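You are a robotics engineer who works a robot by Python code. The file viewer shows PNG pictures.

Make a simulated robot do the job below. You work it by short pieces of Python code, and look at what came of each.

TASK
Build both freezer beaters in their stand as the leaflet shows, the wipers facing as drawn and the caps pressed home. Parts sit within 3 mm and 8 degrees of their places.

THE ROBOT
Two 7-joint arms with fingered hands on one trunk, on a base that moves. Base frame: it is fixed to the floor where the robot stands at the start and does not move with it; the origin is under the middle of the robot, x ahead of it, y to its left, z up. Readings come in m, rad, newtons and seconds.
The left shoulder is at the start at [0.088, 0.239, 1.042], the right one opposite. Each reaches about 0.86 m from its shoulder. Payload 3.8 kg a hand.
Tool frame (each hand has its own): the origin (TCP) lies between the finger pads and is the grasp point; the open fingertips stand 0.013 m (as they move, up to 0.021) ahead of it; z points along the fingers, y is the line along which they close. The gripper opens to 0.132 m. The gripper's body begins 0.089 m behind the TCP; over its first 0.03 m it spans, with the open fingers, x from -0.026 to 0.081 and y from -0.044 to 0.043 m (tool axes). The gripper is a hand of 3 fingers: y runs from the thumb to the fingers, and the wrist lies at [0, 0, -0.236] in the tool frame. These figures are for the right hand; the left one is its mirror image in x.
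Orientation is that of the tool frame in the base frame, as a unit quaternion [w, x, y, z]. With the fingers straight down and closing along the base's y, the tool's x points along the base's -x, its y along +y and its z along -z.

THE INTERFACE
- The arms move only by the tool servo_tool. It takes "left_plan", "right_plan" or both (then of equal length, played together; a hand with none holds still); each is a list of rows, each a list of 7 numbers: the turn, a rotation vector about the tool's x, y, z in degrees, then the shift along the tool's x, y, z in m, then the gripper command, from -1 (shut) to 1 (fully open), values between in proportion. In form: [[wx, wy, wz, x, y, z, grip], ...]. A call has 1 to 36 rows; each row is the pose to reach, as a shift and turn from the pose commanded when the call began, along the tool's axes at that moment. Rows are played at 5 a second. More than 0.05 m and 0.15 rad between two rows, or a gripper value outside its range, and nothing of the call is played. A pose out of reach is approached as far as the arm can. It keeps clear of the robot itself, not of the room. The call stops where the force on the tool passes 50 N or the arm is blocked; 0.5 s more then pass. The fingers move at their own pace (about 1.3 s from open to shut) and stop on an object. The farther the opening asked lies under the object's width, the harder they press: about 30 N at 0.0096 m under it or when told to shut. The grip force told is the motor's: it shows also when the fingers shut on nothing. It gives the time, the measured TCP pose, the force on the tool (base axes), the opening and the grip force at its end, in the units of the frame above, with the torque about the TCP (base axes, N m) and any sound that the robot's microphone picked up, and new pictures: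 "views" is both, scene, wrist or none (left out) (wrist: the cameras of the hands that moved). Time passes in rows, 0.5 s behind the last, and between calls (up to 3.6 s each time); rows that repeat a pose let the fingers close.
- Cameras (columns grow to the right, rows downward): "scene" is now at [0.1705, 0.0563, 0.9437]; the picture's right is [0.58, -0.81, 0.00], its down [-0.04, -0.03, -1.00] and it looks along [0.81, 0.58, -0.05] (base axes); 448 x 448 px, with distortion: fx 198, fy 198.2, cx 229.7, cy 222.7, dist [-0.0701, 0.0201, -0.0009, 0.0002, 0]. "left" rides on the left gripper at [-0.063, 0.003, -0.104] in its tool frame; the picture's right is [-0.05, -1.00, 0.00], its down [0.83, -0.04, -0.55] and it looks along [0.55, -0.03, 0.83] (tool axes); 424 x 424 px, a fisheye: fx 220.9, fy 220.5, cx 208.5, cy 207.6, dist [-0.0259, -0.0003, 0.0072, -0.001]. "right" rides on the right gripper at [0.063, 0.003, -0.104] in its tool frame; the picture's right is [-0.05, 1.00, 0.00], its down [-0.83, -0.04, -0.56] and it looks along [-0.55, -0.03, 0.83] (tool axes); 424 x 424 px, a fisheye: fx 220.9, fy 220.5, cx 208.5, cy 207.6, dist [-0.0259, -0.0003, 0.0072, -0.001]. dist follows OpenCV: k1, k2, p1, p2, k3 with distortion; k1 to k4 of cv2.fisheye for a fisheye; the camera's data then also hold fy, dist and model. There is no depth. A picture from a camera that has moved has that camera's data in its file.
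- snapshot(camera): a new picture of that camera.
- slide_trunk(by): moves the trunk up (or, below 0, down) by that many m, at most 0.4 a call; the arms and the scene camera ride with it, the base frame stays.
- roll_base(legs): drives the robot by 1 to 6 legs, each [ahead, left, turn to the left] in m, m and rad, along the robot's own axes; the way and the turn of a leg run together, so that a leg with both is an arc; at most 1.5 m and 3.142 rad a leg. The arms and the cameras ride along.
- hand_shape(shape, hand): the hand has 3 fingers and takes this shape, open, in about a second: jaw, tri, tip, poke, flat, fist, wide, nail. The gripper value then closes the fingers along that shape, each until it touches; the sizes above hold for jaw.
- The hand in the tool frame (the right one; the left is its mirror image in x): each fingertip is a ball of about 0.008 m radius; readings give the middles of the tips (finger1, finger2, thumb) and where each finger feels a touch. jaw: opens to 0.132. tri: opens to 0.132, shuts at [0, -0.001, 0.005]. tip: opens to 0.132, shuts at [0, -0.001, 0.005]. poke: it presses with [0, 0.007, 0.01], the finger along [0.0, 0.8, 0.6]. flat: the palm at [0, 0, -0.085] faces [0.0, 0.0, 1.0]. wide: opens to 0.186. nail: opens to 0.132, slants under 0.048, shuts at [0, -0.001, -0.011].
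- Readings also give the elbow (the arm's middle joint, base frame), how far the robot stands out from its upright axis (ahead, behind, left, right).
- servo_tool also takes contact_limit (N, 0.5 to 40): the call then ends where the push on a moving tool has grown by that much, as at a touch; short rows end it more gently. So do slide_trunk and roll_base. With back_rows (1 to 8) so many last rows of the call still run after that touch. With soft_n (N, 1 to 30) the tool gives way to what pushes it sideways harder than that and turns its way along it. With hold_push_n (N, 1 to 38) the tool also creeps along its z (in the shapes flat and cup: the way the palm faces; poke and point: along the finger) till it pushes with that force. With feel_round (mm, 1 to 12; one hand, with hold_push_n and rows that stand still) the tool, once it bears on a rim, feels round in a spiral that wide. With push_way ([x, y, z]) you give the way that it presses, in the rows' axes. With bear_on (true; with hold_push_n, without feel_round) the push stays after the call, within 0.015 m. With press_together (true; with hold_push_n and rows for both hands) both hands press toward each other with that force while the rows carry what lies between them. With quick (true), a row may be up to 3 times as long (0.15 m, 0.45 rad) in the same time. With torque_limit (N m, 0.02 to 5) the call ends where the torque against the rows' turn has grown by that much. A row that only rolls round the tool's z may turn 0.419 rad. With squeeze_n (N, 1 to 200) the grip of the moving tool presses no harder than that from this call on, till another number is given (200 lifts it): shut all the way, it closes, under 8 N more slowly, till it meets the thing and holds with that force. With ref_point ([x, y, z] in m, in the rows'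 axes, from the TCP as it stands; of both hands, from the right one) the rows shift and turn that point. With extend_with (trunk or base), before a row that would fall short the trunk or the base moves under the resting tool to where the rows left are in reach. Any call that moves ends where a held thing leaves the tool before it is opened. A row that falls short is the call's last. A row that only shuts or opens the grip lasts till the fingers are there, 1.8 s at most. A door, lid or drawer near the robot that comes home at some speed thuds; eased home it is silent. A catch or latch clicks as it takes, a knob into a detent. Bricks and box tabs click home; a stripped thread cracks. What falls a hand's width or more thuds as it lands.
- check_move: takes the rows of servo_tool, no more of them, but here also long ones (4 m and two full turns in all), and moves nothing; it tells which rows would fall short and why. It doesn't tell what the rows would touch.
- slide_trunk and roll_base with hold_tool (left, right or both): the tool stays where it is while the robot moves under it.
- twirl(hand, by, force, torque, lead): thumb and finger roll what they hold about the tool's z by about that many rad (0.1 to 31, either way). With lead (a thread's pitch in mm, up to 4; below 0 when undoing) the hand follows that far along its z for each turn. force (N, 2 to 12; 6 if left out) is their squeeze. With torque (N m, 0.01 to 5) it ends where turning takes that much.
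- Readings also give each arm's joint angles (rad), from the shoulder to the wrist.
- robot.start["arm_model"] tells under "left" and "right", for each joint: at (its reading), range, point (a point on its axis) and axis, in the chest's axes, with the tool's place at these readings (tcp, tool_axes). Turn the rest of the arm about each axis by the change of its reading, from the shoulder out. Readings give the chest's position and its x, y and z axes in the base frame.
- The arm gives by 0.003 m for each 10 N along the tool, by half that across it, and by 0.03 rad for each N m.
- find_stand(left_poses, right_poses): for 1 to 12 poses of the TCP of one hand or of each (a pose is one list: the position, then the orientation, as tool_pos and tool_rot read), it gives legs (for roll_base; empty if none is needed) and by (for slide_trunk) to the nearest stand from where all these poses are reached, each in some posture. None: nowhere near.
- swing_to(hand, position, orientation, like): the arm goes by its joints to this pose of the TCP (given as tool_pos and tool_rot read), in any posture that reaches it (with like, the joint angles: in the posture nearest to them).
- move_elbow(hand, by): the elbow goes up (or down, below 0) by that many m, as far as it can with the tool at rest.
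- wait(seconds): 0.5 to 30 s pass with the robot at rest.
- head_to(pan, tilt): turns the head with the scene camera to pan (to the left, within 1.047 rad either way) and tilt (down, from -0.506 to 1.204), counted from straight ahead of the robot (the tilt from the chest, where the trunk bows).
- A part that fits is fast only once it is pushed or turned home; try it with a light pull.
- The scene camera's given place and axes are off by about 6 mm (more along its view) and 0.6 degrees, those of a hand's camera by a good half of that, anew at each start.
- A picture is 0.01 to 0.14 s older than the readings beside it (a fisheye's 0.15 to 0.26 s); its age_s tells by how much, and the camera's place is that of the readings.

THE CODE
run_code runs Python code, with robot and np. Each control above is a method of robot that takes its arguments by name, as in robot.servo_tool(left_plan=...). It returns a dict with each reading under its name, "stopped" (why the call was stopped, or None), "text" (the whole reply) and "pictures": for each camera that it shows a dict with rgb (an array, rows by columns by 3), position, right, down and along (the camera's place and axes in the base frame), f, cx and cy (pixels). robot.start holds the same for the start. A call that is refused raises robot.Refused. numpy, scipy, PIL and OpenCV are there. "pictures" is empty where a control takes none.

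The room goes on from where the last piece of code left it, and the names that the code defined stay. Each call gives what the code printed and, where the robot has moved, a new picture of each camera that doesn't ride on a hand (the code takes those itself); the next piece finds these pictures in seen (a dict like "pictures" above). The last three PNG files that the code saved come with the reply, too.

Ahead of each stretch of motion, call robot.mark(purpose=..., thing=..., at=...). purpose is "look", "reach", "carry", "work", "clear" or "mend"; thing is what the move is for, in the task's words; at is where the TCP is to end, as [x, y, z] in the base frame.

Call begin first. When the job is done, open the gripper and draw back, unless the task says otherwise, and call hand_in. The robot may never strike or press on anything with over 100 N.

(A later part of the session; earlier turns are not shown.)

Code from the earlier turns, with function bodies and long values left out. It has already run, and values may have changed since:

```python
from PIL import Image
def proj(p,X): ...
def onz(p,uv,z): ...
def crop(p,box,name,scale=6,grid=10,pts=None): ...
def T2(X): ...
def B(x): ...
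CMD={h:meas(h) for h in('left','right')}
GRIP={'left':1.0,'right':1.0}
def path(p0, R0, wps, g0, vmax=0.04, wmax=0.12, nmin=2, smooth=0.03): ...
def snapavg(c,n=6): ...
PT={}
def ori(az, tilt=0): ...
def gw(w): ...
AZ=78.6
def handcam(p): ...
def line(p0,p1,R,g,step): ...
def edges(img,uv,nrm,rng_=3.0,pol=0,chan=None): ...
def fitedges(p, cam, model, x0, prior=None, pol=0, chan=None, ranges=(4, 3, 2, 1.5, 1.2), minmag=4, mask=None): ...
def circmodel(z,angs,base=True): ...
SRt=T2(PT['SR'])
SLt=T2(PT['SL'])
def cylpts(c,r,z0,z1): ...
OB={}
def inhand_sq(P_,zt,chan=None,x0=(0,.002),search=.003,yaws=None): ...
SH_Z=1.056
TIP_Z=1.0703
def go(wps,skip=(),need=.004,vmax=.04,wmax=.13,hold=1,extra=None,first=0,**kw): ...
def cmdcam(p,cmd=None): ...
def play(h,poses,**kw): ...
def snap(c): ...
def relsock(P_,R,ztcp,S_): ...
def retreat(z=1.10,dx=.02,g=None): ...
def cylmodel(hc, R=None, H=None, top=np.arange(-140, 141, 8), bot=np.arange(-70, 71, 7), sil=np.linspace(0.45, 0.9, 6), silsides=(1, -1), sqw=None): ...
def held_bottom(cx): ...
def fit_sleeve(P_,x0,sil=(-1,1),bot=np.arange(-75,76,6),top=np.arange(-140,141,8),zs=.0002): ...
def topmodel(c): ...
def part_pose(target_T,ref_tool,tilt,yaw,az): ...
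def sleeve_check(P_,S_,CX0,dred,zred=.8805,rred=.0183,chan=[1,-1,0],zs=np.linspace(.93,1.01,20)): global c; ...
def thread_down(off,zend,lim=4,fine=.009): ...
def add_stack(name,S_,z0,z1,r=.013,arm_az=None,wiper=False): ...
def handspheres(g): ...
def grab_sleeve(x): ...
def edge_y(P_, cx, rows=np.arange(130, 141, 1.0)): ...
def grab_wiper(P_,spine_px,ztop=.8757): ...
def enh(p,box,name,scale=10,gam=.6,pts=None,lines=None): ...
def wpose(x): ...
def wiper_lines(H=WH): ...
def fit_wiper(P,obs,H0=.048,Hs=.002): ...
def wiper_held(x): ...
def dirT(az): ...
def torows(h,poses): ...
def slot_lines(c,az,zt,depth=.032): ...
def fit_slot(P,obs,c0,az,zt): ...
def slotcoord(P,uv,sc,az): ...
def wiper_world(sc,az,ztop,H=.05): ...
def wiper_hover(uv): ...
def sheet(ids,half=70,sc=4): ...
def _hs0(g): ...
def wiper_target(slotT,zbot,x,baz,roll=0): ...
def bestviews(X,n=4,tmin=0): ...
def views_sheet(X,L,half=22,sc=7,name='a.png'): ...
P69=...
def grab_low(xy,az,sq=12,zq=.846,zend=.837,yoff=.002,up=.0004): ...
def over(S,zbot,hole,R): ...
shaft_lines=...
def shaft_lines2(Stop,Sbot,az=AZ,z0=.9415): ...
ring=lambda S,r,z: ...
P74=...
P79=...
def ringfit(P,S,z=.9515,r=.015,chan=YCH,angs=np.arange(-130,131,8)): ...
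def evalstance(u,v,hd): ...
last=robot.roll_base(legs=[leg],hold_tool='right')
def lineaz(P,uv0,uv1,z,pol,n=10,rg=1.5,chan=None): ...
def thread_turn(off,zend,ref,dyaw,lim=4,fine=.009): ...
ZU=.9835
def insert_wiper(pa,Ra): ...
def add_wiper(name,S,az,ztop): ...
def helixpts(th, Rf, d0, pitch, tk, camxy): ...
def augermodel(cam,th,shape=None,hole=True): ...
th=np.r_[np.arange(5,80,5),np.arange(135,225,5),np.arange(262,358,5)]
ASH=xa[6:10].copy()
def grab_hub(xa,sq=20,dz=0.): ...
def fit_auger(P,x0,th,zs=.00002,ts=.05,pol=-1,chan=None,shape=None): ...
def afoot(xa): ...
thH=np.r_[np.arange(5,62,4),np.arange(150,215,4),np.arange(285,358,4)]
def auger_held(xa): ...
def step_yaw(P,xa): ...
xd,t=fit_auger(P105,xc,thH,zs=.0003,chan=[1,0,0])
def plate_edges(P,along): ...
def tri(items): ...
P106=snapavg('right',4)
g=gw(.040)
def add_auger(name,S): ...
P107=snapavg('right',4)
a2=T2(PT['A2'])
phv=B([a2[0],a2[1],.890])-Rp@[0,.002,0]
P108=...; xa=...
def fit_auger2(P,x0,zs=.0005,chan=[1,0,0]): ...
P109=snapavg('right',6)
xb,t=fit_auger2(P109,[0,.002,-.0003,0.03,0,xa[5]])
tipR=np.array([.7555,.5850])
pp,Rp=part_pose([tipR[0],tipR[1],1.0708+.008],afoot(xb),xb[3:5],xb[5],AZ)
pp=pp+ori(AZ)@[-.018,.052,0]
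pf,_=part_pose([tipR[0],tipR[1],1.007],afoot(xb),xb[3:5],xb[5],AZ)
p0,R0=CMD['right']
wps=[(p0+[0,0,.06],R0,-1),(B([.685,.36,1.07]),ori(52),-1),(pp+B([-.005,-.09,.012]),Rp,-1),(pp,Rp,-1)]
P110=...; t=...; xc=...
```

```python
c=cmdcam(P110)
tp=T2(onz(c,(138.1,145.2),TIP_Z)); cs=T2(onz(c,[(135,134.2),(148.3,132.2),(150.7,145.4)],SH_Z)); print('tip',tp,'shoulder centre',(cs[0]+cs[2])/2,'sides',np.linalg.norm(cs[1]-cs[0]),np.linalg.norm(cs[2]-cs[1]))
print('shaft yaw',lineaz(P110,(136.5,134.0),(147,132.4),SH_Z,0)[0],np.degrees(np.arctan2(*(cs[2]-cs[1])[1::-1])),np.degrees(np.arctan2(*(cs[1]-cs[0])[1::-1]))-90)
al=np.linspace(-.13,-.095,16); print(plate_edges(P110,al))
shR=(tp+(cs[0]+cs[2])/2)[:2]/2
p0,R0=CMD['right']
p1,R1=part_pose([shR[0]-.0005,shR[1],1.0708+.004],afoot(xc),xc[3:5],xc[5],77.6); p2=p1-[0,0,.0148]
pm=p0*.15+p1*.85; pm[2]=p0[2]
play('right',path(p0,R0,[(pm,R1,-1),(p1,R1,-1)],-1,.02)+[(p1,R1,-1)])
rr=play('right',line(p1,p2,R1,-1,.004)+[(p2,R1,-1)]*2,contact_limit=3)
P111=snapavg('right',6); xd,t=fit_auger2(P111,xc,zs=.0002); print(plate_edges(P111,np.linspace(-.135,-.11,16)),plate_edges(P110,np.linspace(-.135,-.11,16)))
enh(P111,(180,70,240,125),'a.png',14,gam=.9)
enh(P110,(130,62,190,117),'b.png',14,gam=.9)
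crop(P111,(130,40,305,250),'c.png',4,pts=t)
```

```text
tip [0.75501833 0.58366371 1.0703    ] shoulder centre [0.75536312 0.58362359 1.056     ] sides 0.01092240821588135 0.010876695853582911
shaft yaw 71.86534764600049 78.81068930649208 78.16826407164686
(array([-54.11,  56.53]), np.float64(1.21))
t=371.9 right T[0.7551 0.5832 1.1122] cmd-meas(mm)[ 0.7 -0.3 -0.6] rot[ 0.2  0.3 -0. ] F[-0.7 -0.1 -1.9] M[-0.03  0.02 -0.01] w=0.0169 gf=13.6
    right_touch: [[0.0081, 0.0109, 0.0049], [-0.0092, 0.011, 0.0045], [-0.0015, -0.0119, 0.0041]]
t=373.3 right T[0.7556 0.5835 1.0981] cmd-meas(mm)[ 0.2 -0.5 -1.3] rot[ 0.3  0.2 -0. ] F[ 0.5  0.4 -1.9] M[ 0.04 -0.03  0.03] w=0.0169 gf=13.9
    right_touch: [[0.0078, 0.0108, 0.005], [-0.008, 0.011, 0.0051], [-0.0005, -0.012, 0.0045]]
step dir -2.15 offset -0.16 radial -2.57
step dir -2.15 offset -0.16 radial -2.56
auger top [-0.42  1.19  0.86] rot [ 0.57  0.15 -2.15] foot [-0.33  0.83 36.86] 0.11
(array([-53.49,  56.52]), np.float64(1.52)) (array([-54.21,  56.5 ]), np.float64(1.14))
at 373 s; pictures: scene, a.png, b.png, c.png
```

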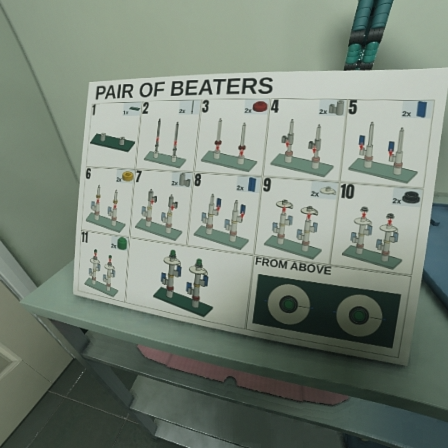

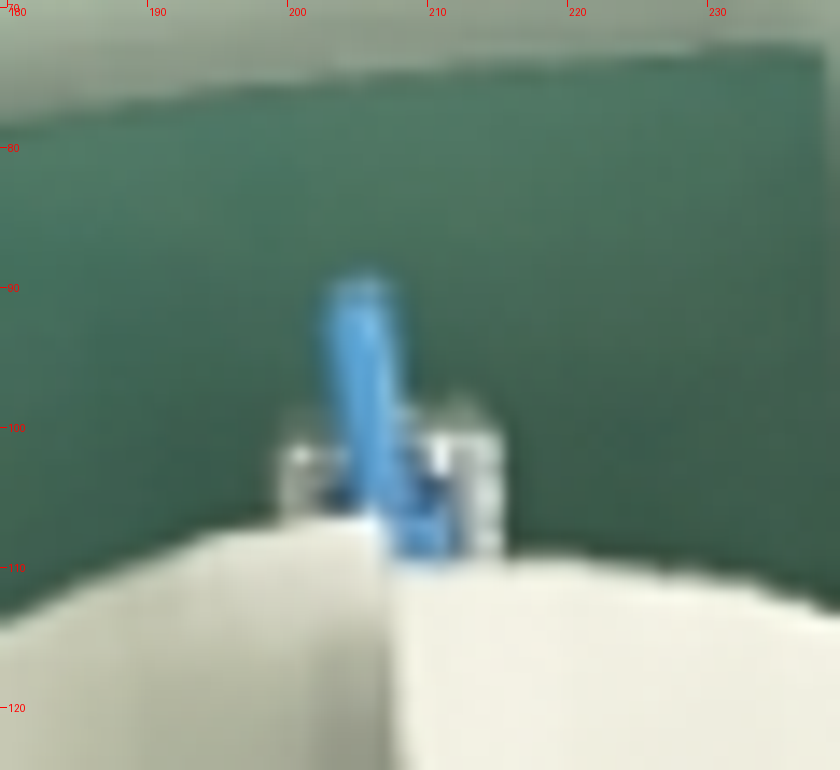

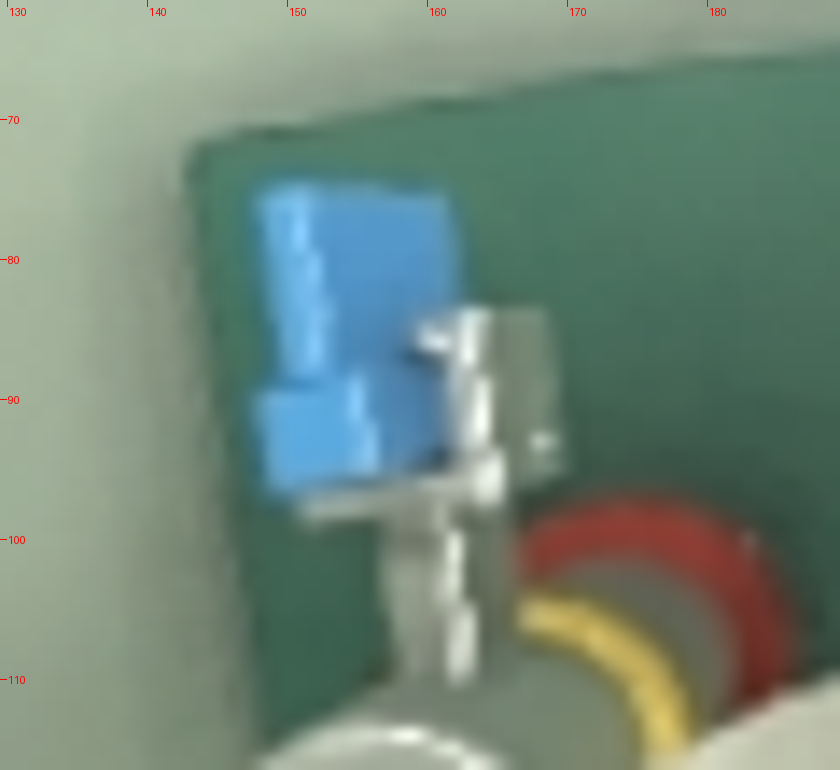

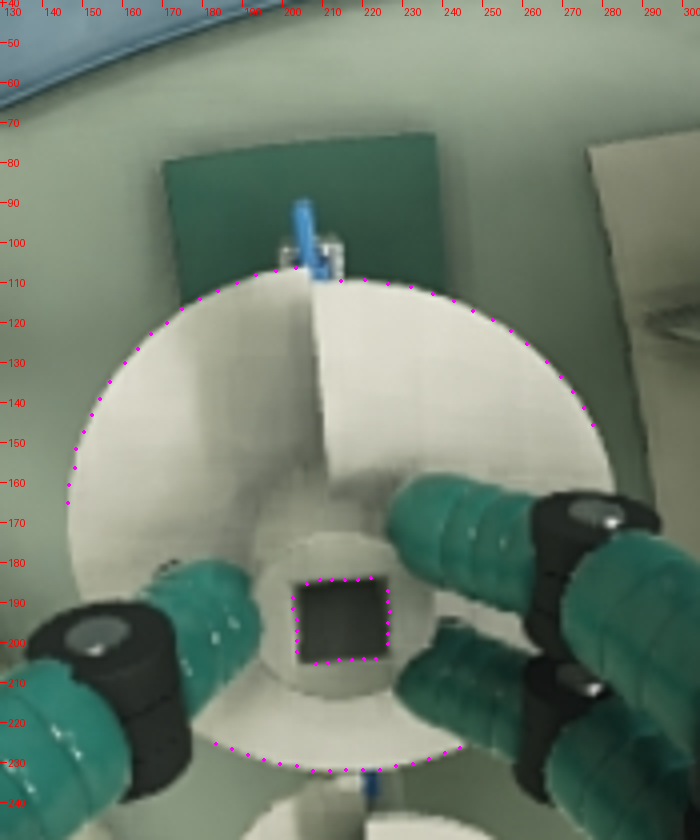

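```python
cA,cB=cmdcam(P110),cmdcam(P111)
pairs=[((149.8,74.8),(205.2,91.3),1.006),((151.2,89),(206.7,105.8),1.006),((164,83.6),(214.8,100.0),ZU+.001),((160,75.5),(205.2,89.3),.956),((142.8,71.5),(170,79.8),.831),((207,63),(238.3,72.6),.831)]
for a,b,z in pairs: print(z,((T2(onz(cB,b,z))-T2(onz(cA,a,z)))[:2]*1e3).round(2))
def plate_end(P,s=-1):
    c=cmdcam(P); mid=(SLt+SRt)/2*[1,1,0]+[0,0,.831]; X=mid+s*.141*dirT(AZ)+np.outer(np.linspace(-.045,.045,20),dirT(AZ+90))
    uv=proj(c,B(X)); n=proj(c,B(X+s*.001*dirT(AZ)))-uv; n/=np.linalg.norm(n,axis=1)[:,None]
    o,m=edges(P['rgb'],uv,n,4,1); Y=T2(onz(c,uv+o[:,None]*n,.831)); return round(np.median((Y-mid)@dirT(AZ))*1e3,2)
print(plate_end(P110),plate_end(P111))
p0,R0=CMD['right']; Hb=T2(p0+R0@afoot(xd)); print(Hb,shR)
```

```text
1.006 [0.31 2.41]
1.006 [-0.22  1.2 ]
0.9845 [0.68 2.06]
0.956 [-0.03  2.81]
0.831 [0.52 2.98]
0.831 [0.3 2.3]
-140.41 -138.19
[0.75474794 0.58375012 1.0601181 ] [0.75519073 0.58364365]
at 373 s; pictures: none, as the robot has not moved
```

```python
rr=thread_turn([.0005,.002],1.039,afoot(xd),1.0)
print(T2(CMD['right'][0]))
P112=snapavg('right',4); crop(P112,(130,70,305,250),'b.png',5)
```

```text
t=377.2 right T[0.7556 0.5844 1.0462] cmd-meas(mm)[0.8 0.7 0. ] rot[-0.2  0.1  0.1] F[ 0.3 -0.8  0. ] M[0.01 0.02 0.02] w=0.0168 gf=17.0
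    right_touch: [[0.008, 0.011, 0.0066], [-0.009, 0.0109, 0.0054], [-0.0006, -0.0124, 0.0037]]
    stopped in row 16 (right hand): the force on the tool changed by as much as was asked; the commanded pose now lies on the row's line, as far along as the tool got
[0.75632167 0.58508522 1.0462    ]
at 377 s; pictures: scene, b.png
```

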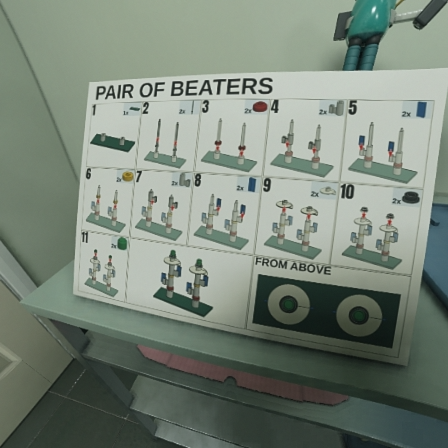

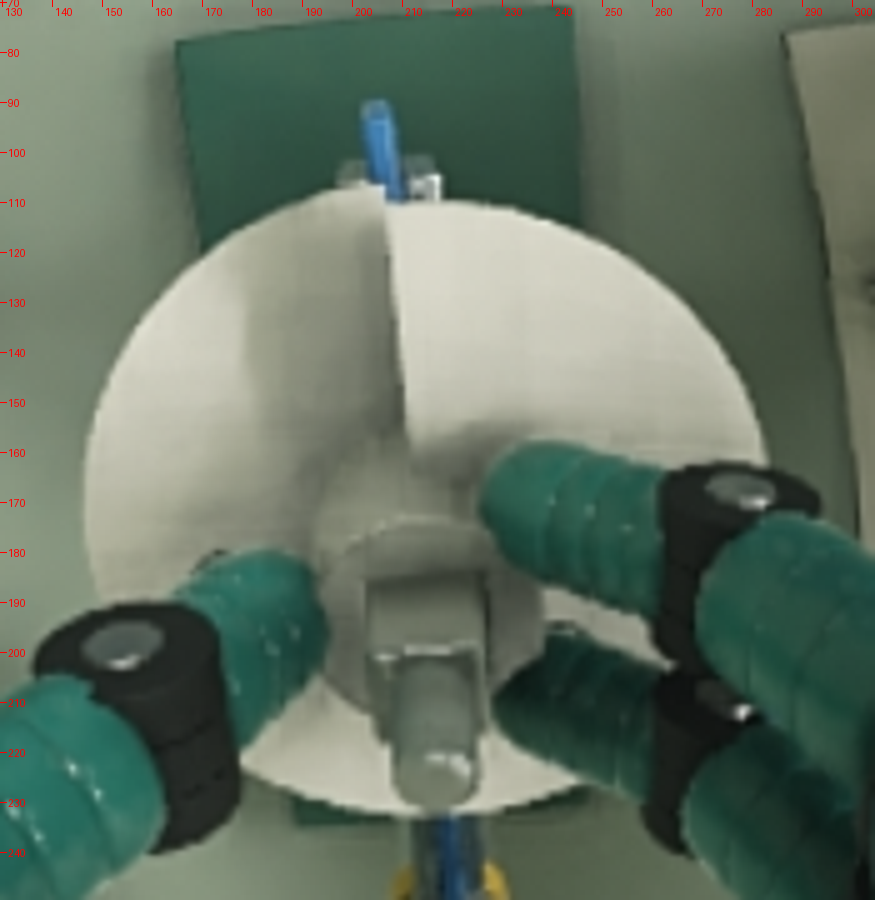

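```python
p0,R0=CMD['right']; g=gw(.040); g1=gw(.048)
robot.mark(purpose='clear',thing='auger on the right shaft',at=list(map(float,[p0[0],p0[1],1.10])))
rr=play('right',[(p0,R0,g)]*3); HELD=[]; add_auger('SR',SRt)
P113=snapavg('right',4); crop(P113,(130,70,305,250),'a.png',4)
k1=T2(PT['K1']); Rp=ori(0); phv=B([k1[0],k1[1],.876])-Rp@[0,.002,0]
robot.mark(purpose='reach',thing='first black seal',at=list(map(float,[phv[0],phv[1],.842])))
wps=[(p0+[0,0,.035],R0,g),(p0+B([-.006,-.008,.06]),ori(74),g),(B([.66,.44,1.07]),ori(42),g1),(B([.545,.29,.96]),ori(6),g1),(phv+[0,0,.03],Rp,g1),(phv,Rp,g1)]
if go(wps,need=.002,hold=4,first=1,extra=[(phv-[0,0,.034],Rp,g1)],skip=('K1',)):
    P114=snapavg('right',6); Image.fromarray(P114['rgb']).resize((848,848),Image.BICUBIC).save('c.png')
    enh(P114,(180,130,250,200),'b.png',12,gam=.7)
```

```text
t=378.8 right T[0.7558 0.5843 1.046 ] cmd-meas(mm)[ 0.6  0.4 -0.7] rot[-0.3  0.1  0.1] F[ 0.2 -0.6  0.4] M[-0.02 -0.01  0.02] w=0.0399 gf=0.0
clearance [('rack', 10, 14), ('SR', 15, 0), ('G1', 62, 14), ('leaflet', 65, 4)] of 15 qend [ 1.03  2.12 -1.77  2.18  1.55 -0.69 -0.8 ] elbow [0.38 0.16 1.31] margin 0.23 ikfail []
check: 16 every row is in reach
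t=382.8 right T[0.5347 0.2694 0.8751] cmd-meas(mm)[-1.  -0.5  0.9] rot[ 0.1 -0.   0. ] F[-0.6 -0.8  0.4] M[-0.03  0.05 -0.02] w=0.0475 gf=0.1
q [1.065, 2.208, -1.707, 2.217, 1.634, -0.78, -0.862] elbow [0.354 0.154 1.319] chest [0.105 0.621 1.183]
at 383 s; pictures: scene, a.png, c.png, b.png
```

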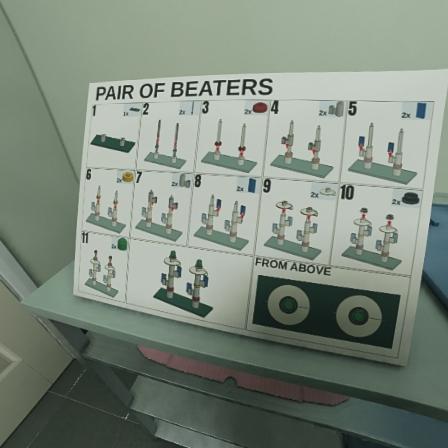

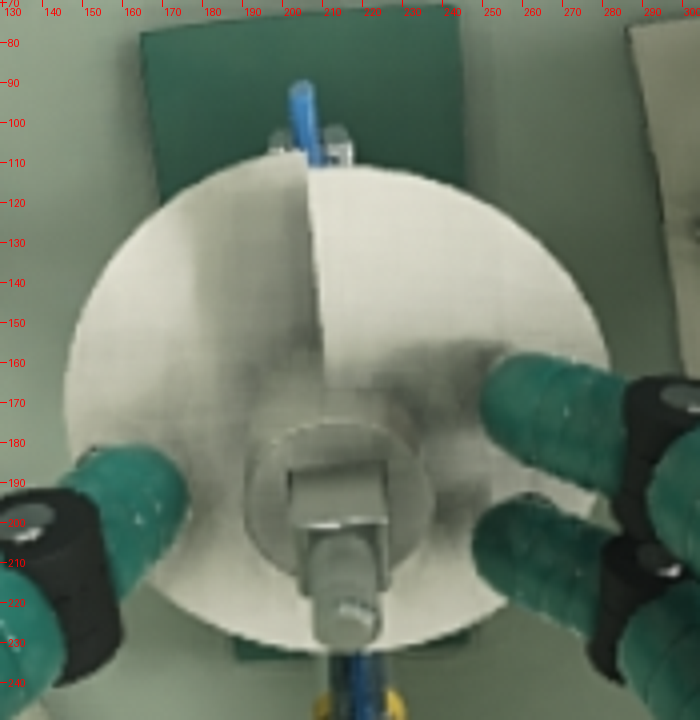

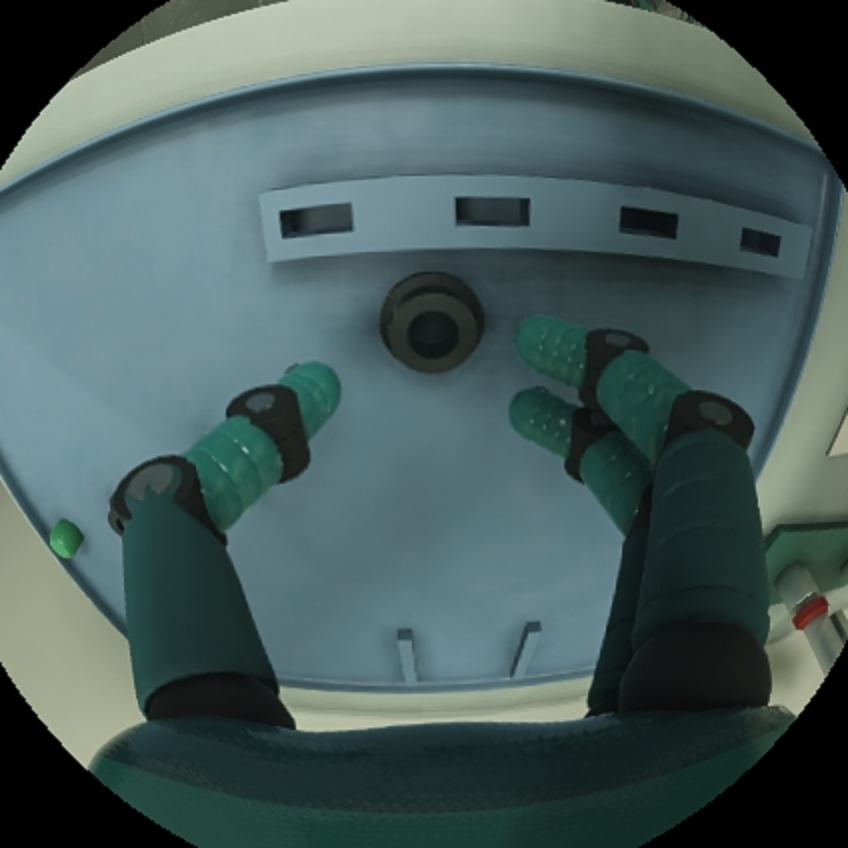

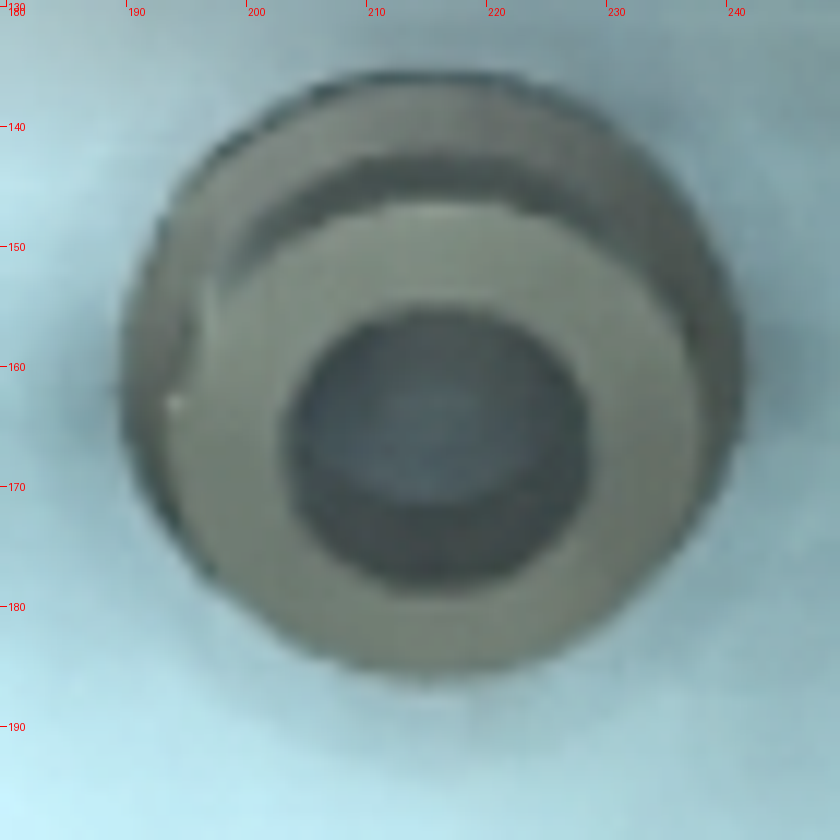

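```python
def seal_lines(S,z0,sh):
    r0,r1,r2,h,hf=sh
    return [ring(S,r0,z0+h),ring(S,r1,z0+h),ring(S,r1,z0+hf),ring(S,r2,z0+hf),ring(S,r2,z0),ring(S,r0,z0)]
c=cmdcam(P114)
xk,e,t=fitedges(P114,c,circmodel(.839,np.arange(0,360,10)),[k1[0],k1[1],.0087],pol=1); print(xk,e)
sh=(xk[2],.015,.0185,.0135,.004)
ims=[]
for P,S in ((P114,xk),(P108,T2(PT['K1'])),(P108,T2(PT['K2'])),(P74,T2(PT['K2'])),(P69,T2(PT['K1'])),(P79,T2(PT['K2']))):
    c=cmdcam(P); x_,e,t=fitedges(P,c,circmodel(.839,np.arange(0,360,10)),[S[0],S[1],.0087],prior=[.004,.004,.0005],pol=1); print(x_,e)
    uv=proj(c,B([x_[0],x_[1],.832])).astype(int)
    enh(P,(uv[0]-30,uv[1]-30,uv[0]+30,uv[1]+30),'t.png',7,gam=.6,lines=[proj(c,L) for L in seal_lines(x_,.8255,sh)[:5]]); ims.append(np.array(Image.open('t.png')))
    enh(P,(uv[0]-30,uv[1]-30,uv[0]+30,uv[1]+30),'t.png',7,gam=.6); ims.append(np.array(Image.open('t.png')))
Image.fromarray(np.vstack([np.hstack(ims[0:4]),np.hstack(ims[4:8]),np.hstack(ims[8:12])])).save('a.png')
```

```text
[0.53348949 0.27198519 0.00898918] 0.12739231149721708
[0.53348891 0.27198513 0.00898753] 0.1257529314456821
[0.53509611 0.27114509 0.00883994] 0.07950573835882371
[0.63590911 0.09428907 0.00887128] 0.0495579159803675
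[0.63598927 0.09409574 0.0088147 ] 0.07954002030269641
[0.53423676 0.27249141 0.00890111] 0.08383609279950532
[0.63436427 0.09362575 0.00883049] 0.08370356523336059
at 383 s; pictures: t.png, a.png
```

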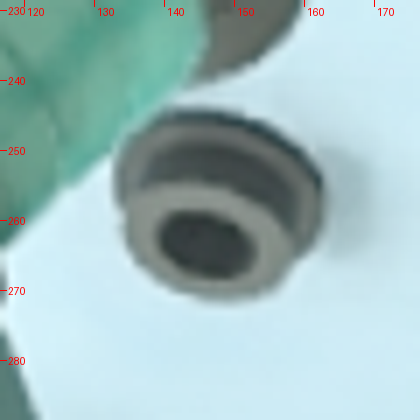

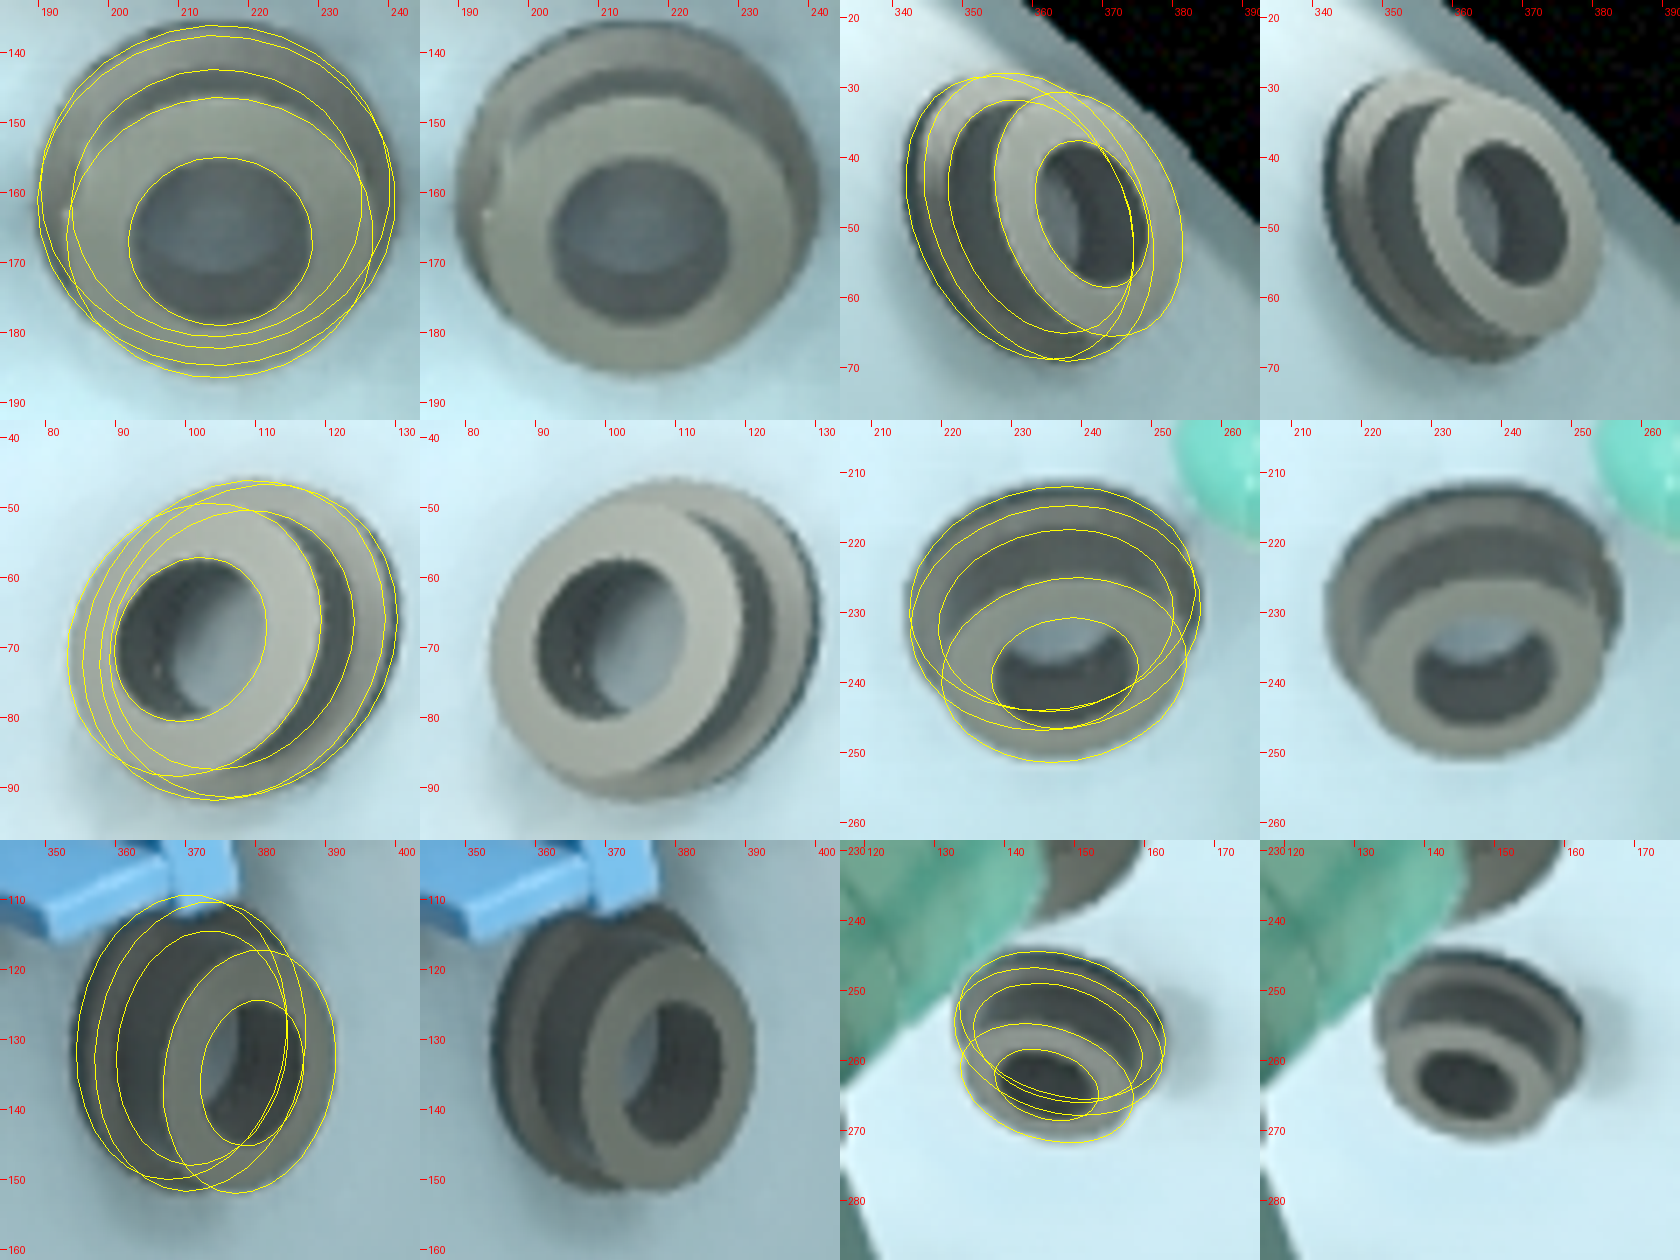

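```python
def grab_at(xy,z,yoff=.002,sq=12,az=None):
    p0,R0=CMD['right']; g=GRIP['right']; R=R0 if az is None else ori(az); p2=B([xy[0],xy[1],z])-R@[0,yoff,0]; p1=p2.copy(); p1[2]=p0[2]
    play('right',[((p0+p1)/2*.8+p2*.2,R,g),(p1*.55+p2*.45,R,g),(p1*.25+p2*.75,R,g),(p1*.07+p2*.93,R,g),(p2,R,g),(p2,R,g),(p2,R,-1.),(p2,R,-1.)],squeeze_n=sq); print(last['right_fingertips'])
def tcirc(z,angs):
    a=np.radians(angs); N=np.c_[np.cos(a),np.sin(a),0*a]
    return lambda x:(np.array([x[0],x[1],z])+x[2]*N,N)
grab_at(xk,.8422)
P115=snapavg('right',6); zt=CMD['right'][0][2]-.839; print(zt)
xs,e,t=fitedges(P115,handcam(P115),tcirc(zt,np.arange(0,360,10)),[0,.002,.0089],prior=[.004,.004,.0005],pol=1); print(xs*1e3,e)
enh(P115,(170,145,260,235),'b.png',9,gam=.7,pts=t)
```

```text
t=385.8 right T[0.5339 0.2697 0.8431] cmd-meas(mm)[-0.5  0.3 -0.9] rot[ 0.1 -0.   0. ] F[-0.2  0.5 -0.1] M[ 0.04 -0.02  0.  ] w=0.0241 gf=12.2
    right_touch: [[0.0073, 0.0155, 0.0042], [-0.0091, 0.0134, 0.0049], [-0.0012, -0.0131, 0.004]]
[[0.0125, 0.0203, 0.0051], [-0.012, 0.0193, 0.0051], [0.0, -0.0188, 0.0042]]
0.00343333092289555
[-0.38314316  2.16555465  8.94952035] 0.16280851585987063
at 386 s; pictures: scene, b.png
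```

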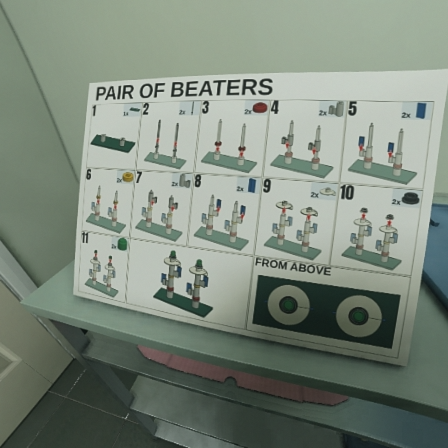

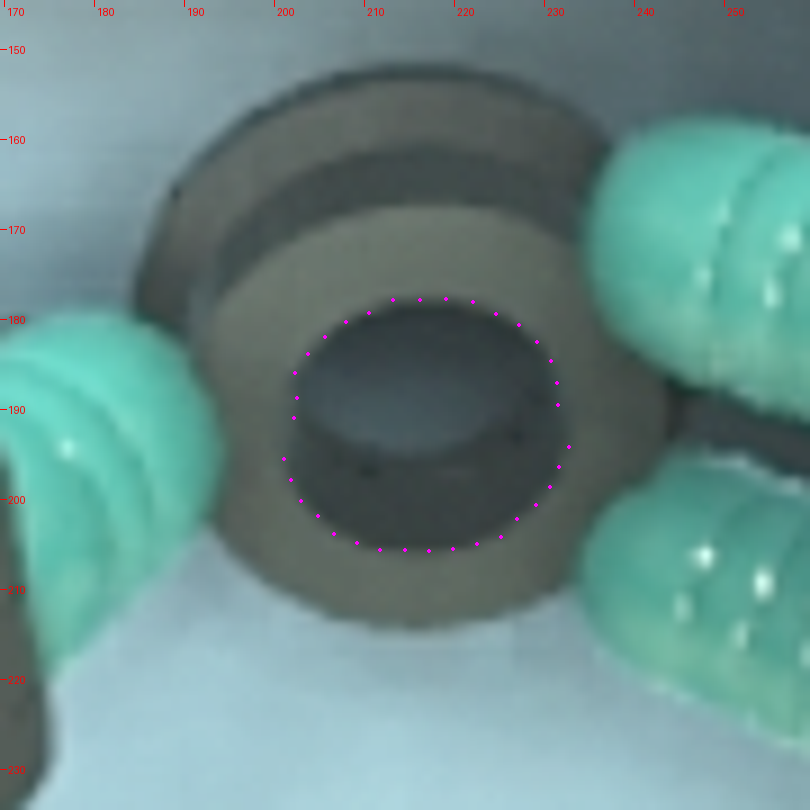

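```python
OB.pop('K1',None)
hole=np.array([xs[0],xs[1],zt+.0135]); HELD=[[xs[0],xs[1],zt+.005,.012]]+[[xs[0]+.015*np.cos(a),xs[1]+.015*np.sin(a),zt+.0105,.004] for a in np.arange(0,6.28,.5)]
Rp=ori(0); tipL=np.array([.7840,.7225])
ph=over(tipL,1.0708+.006,hole,Rp); p2=over(tipL,SH_Z+.004,hole,Rp); p0,R0=CMD['right']
robot.mark(purpose='carry',thing='black seal onto the left shaft',at=list(map(float,over(tipL,1.0445,hole,Rp))))
wps=[(p0+[0,0,.05],R0,-1),(B([.62,.40,1.04]),Rp,-1),(B([.72,.57,1.125]),Rp,-1),(ph+B([-.012,-.03,.018]),Rp,-1),(ph,Rp,-1)]
if go(wps,need=.002,first=2,hold=1):
    assert last['right_width']>.02
    rr=play('right',line(ph,p2,Rp,-1,.004)+[(p2,Rp,-1)]*2,contact_limit=3)
    P116=snapavg('right',6); xs,e,t=fitedges(P116,handcam(P116),tcirc(zt,np.arange(0,360,10)),xs,prior=[.002,.002,.0002],pol=0); print(xs*1e3,e)
    enh(P116,(180,145,255,225),'b.png',11,gam=.7,pts=t,lines=[proj(cmdcam(P116),shaft_lines(tipL)[-2])])
```

```text
clearance [('SL', 1, 15), ('SR', 32, 11), ('leaflet', 65, 6), ('rack', 69, 0)] of 16 qend [ 1.79  0.7  -1.22  0.61  1.59 -1.79 -0.75] elbow [0.56 0.53 1.27] margin 0.16 ikfail []
check: 18 every row is in reach
NOT MOVED
at 386 s; pictures: scene
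```

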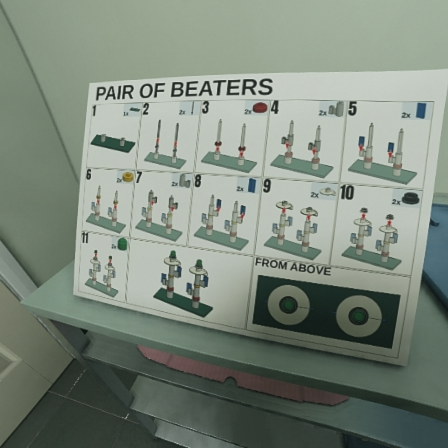

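```python
HELD=HELD[1:]
if go(wps,need=.002,first=2,hold=1):
    assert last['right_width']>.02
    rr=play('right',line(ph,p2,Rp,-1,.004)+[(p2,Rp,-1)]*2,contact_limit=3)
    P116=snapavg('right',6); xs,e,t=fitedges(P116,handcam(P116),tcirc(zt,np.arange(0,360,10)),xs,prior=[.002,.002,.0002],pol=0); print(xs*1e3,e)
    enh(P116,(180,145,255,225),'b.png',11,gam=.7,pts=t,lines=[proj(cmdcam(P116),shaft_lines(tipL)[-2])])
```

```text
clearance [('SL', 5, 15), ('SR', 32, 11), ('leaflet', 65, 6), ('rack', 69, 0)] of 16 qend [ 1.79  0.7  -1.22  0.61  1.59 -1.79 -0.75] elbow [0.56 0.53 1.27] margin 0.16 ikfail []
check: 18 every row is in reach
t=389.8 right T[0.7818 0.7202 1.0947] cmd-meas(mm)[ 1.8  0.2 -1. ] rot[ 0.1 -0.1  0. ] F[-0.1 -0.5  0.2] M[-0.02 -0.01 -0.04] w=0.0241 gf=11.9
    right_touch: [[0.0081, 0.015, 0.0049], [-0.0096, 0.0136, 0.0046], [-0.0009, -0.0133, 0.0041]]
q [1.792, 0.71, -1.234, 0.625, 1.609, -1.787, -0.745] elbow [0.564 0.528 1.269] chest [0.105 0.621 1.182]
t=391.4 right T[0.7847 0.72   1.0772] cmd-meas(mm)[-1.1  0.4 -0.3] rot[ 0.1 -0.   0. ] F[ 0.4 -0.1  0.3] M[ 0.02 -0.01  0.  ] w=0.024 gf=11.8
    right_touch: [[0.0081, 0.0151, 0.0053], [-0.0089, 0.0138, 0.0052], [-0.0004, -0.0132, 0.0037]]
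[-0.92856903  2.09135267  8.88274517] 0.13041563751952745
at 391 s; pictures: scene, b.png
```

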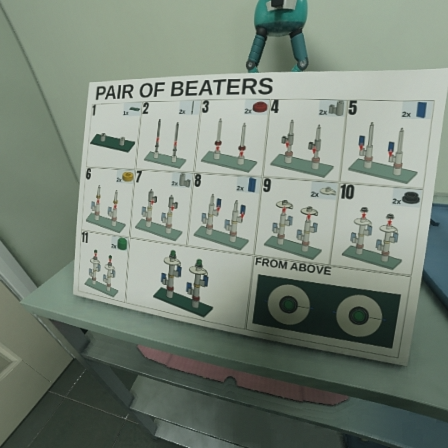

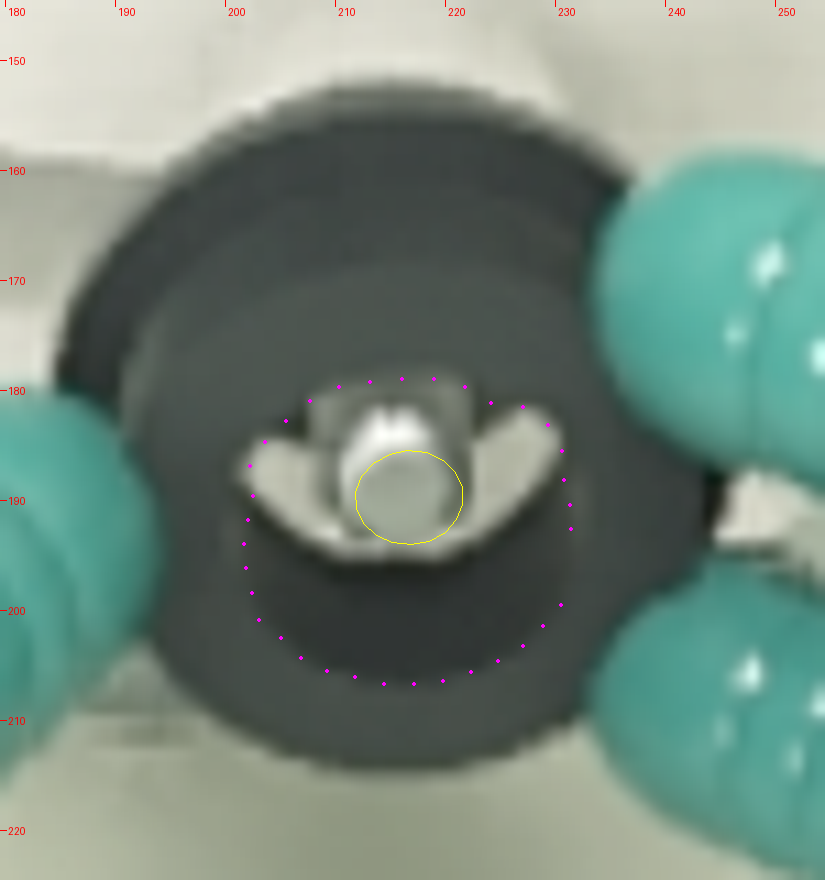

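```python
c=cmdcam(P116); p0,R0=CMD['right']
gT=T2(onz(c,(216.0,189.8),1.0705)); hole=np.array([xs[0]+.0002,xs[1],zt+.0135]); Hb=T2(p0+R0@hole); print('tip',gT,'hole',Hb,'off',((gT-Hb)[:2]*1e3).round(2))
rr=thread_down((gT-Hb)[:2],1.056,fine=.019)
print(T2(CMD['right'][0]),'seal bottom',CMD['right'][0][2]-hole[2])
P117=snapavg('right',4); enh(P117,(170,140,265,240),'b.png',8,gam=.7)
```

```text
tip [0.78414664 0.72209766 1.0705    ] hole [0.78456127 0.72230529 1.05986137] off [-0.41 -0.21]
t=394.1 right T[0.7829 0.7202 1.0616] cmd-meas(mm)[ 0.6 -0.2  0. ] rot[-0. -0.  0.] F[-0.2  0.3  1.5] M[-0.03 -0.05 -0.01] w=0.024 gf=12.4
    right_touch: [[0.0083, 0.015, 0.0052], [-0.0088, 0.0153, 0.0057], [-0.0014, -0.0127, 0.0038]]
    stopped in row 11 (right hand): the force on the tool changed by as much as was asked; the commanded pose now lies on the row's line, as far along as the tool got
[0.78341566 0.72001312 1.0616    ] seal bottom 1.0446666690771045
at 394 s; pictures: scene, b.png
```

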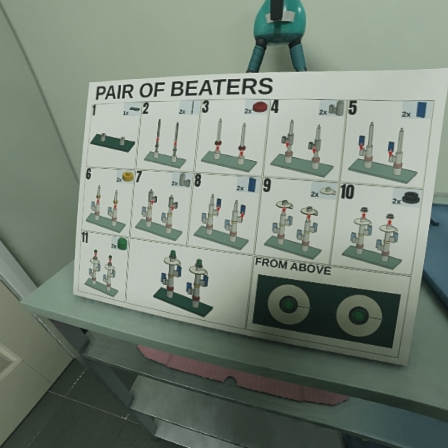

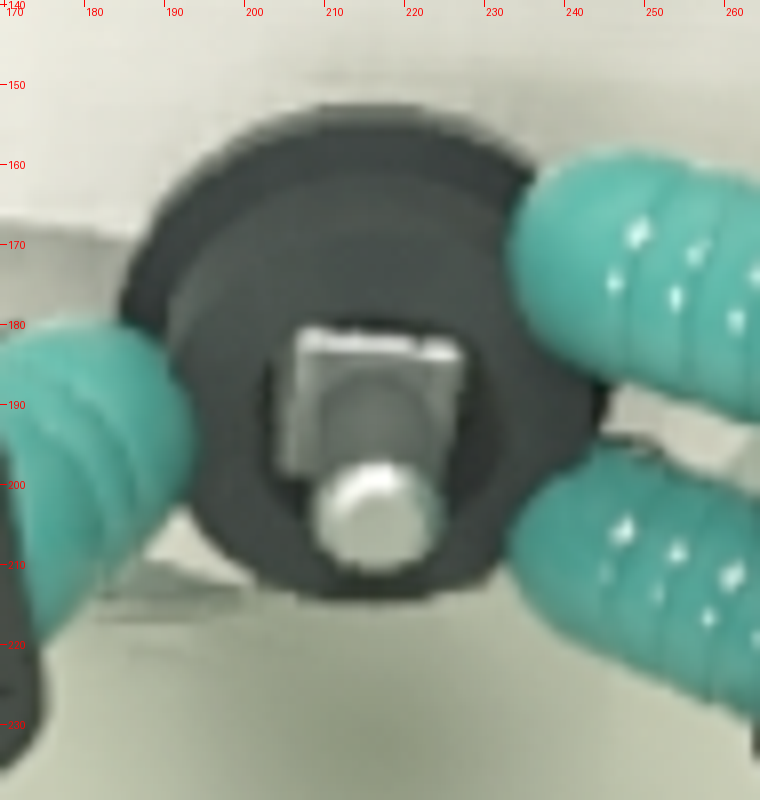

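```python
p0,R0=CMD['right']; g=gw(.048)
robot.mark(purpose='clear',thing='black seal on the left shaft',at=list(map(float,[p0[0],p0[1],1.10])))
rr=play('right',[(p0,R0,g)]*3); HELD=[]; add_stack('SL',SLt,1.045,1.058,.0175)
P118=snapavg('right',4); enh(P118,(170,140,265,240),'a.png',6,gam=.7)
k2=np.array([.6357,.0941]); Rp=ori(-5); phv=B([k2[0],k2[1],.876])-Rp@[0,.002,0]
robot.mark(purpose='reach',thing='second black seal',at=list(map(float,[phv[0],phv[1],.842])))
wps=[(p0+[0,0,.025],R0,g),(p0+B([-.008,-.008,.045]),R0,g),(B([.70,.55,1.115]),R0,g),(B([.645,.15,.98]),Rp,g),(phv+[0,0,.035],Rp,g),(phv,Rp,g)]
if go(wps,need=.002,hold=4,first=1,extra=[(phv-[0,0,.034],Rp,g)],skip=('K2',)):
    P119=snapavg('right',6); Image.fromarray(P119['rgb']).resize((848,848),Image.BICUBIC).save('c.png')
    xk,e,t=fitedges(P119,cmdcam(P119),circmodel(.839,np.arange(0,360,10)),[k2[0],k2[1],.0089],prior=[.004,.004,.0005],pol=1); print(xk,e)
    enh(P119,(180,130,250,200),'b.png',8,gam=.7,pts=t)
```

```text
t=395.6 right T[0.7848 0.7196 1.0615] cmd-meas(mm)[-1.4  0.5 -0.3] rot[ 0.1 -0.   0. ] F[-0.3  0.9  0.1] M[-0.03  0.02  0.  ] w=0.0482 gf=0.0
clearance [('SL', 25, 1), ('G1', 30, 20), ('SR', 30, 2), ('G2', 33, 20)] of 21 qend [ 1.01  1.95 -1.9   1.36  2.35 -0.79 -1.72] elbow [0.42 0.17 1.27] margin 0.18 ikfail []
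check: 22 every row is in reach
t=400.7 right T[0.6349 0.0919 0.8763] cmd-meas(mm)[ 0.6  0.2 -0.3] rot[ 0.   0.  -0.3] F[-1.1  0.1  0.5] M[0.02 0.01 0.  ] w=0.0485 gf=0.1
q [1.023, 2.025, -1.826, 1.395, 2.281, -0.876, -1.688] elbow [0.404 0.163 1.29 ] chest [0.105 0.621 1.183]
[0.63460535 0.0942196  0.00886198] 0.11958964068121704
at 401 s; pictures: scene, a.png, c.png, b.png
```

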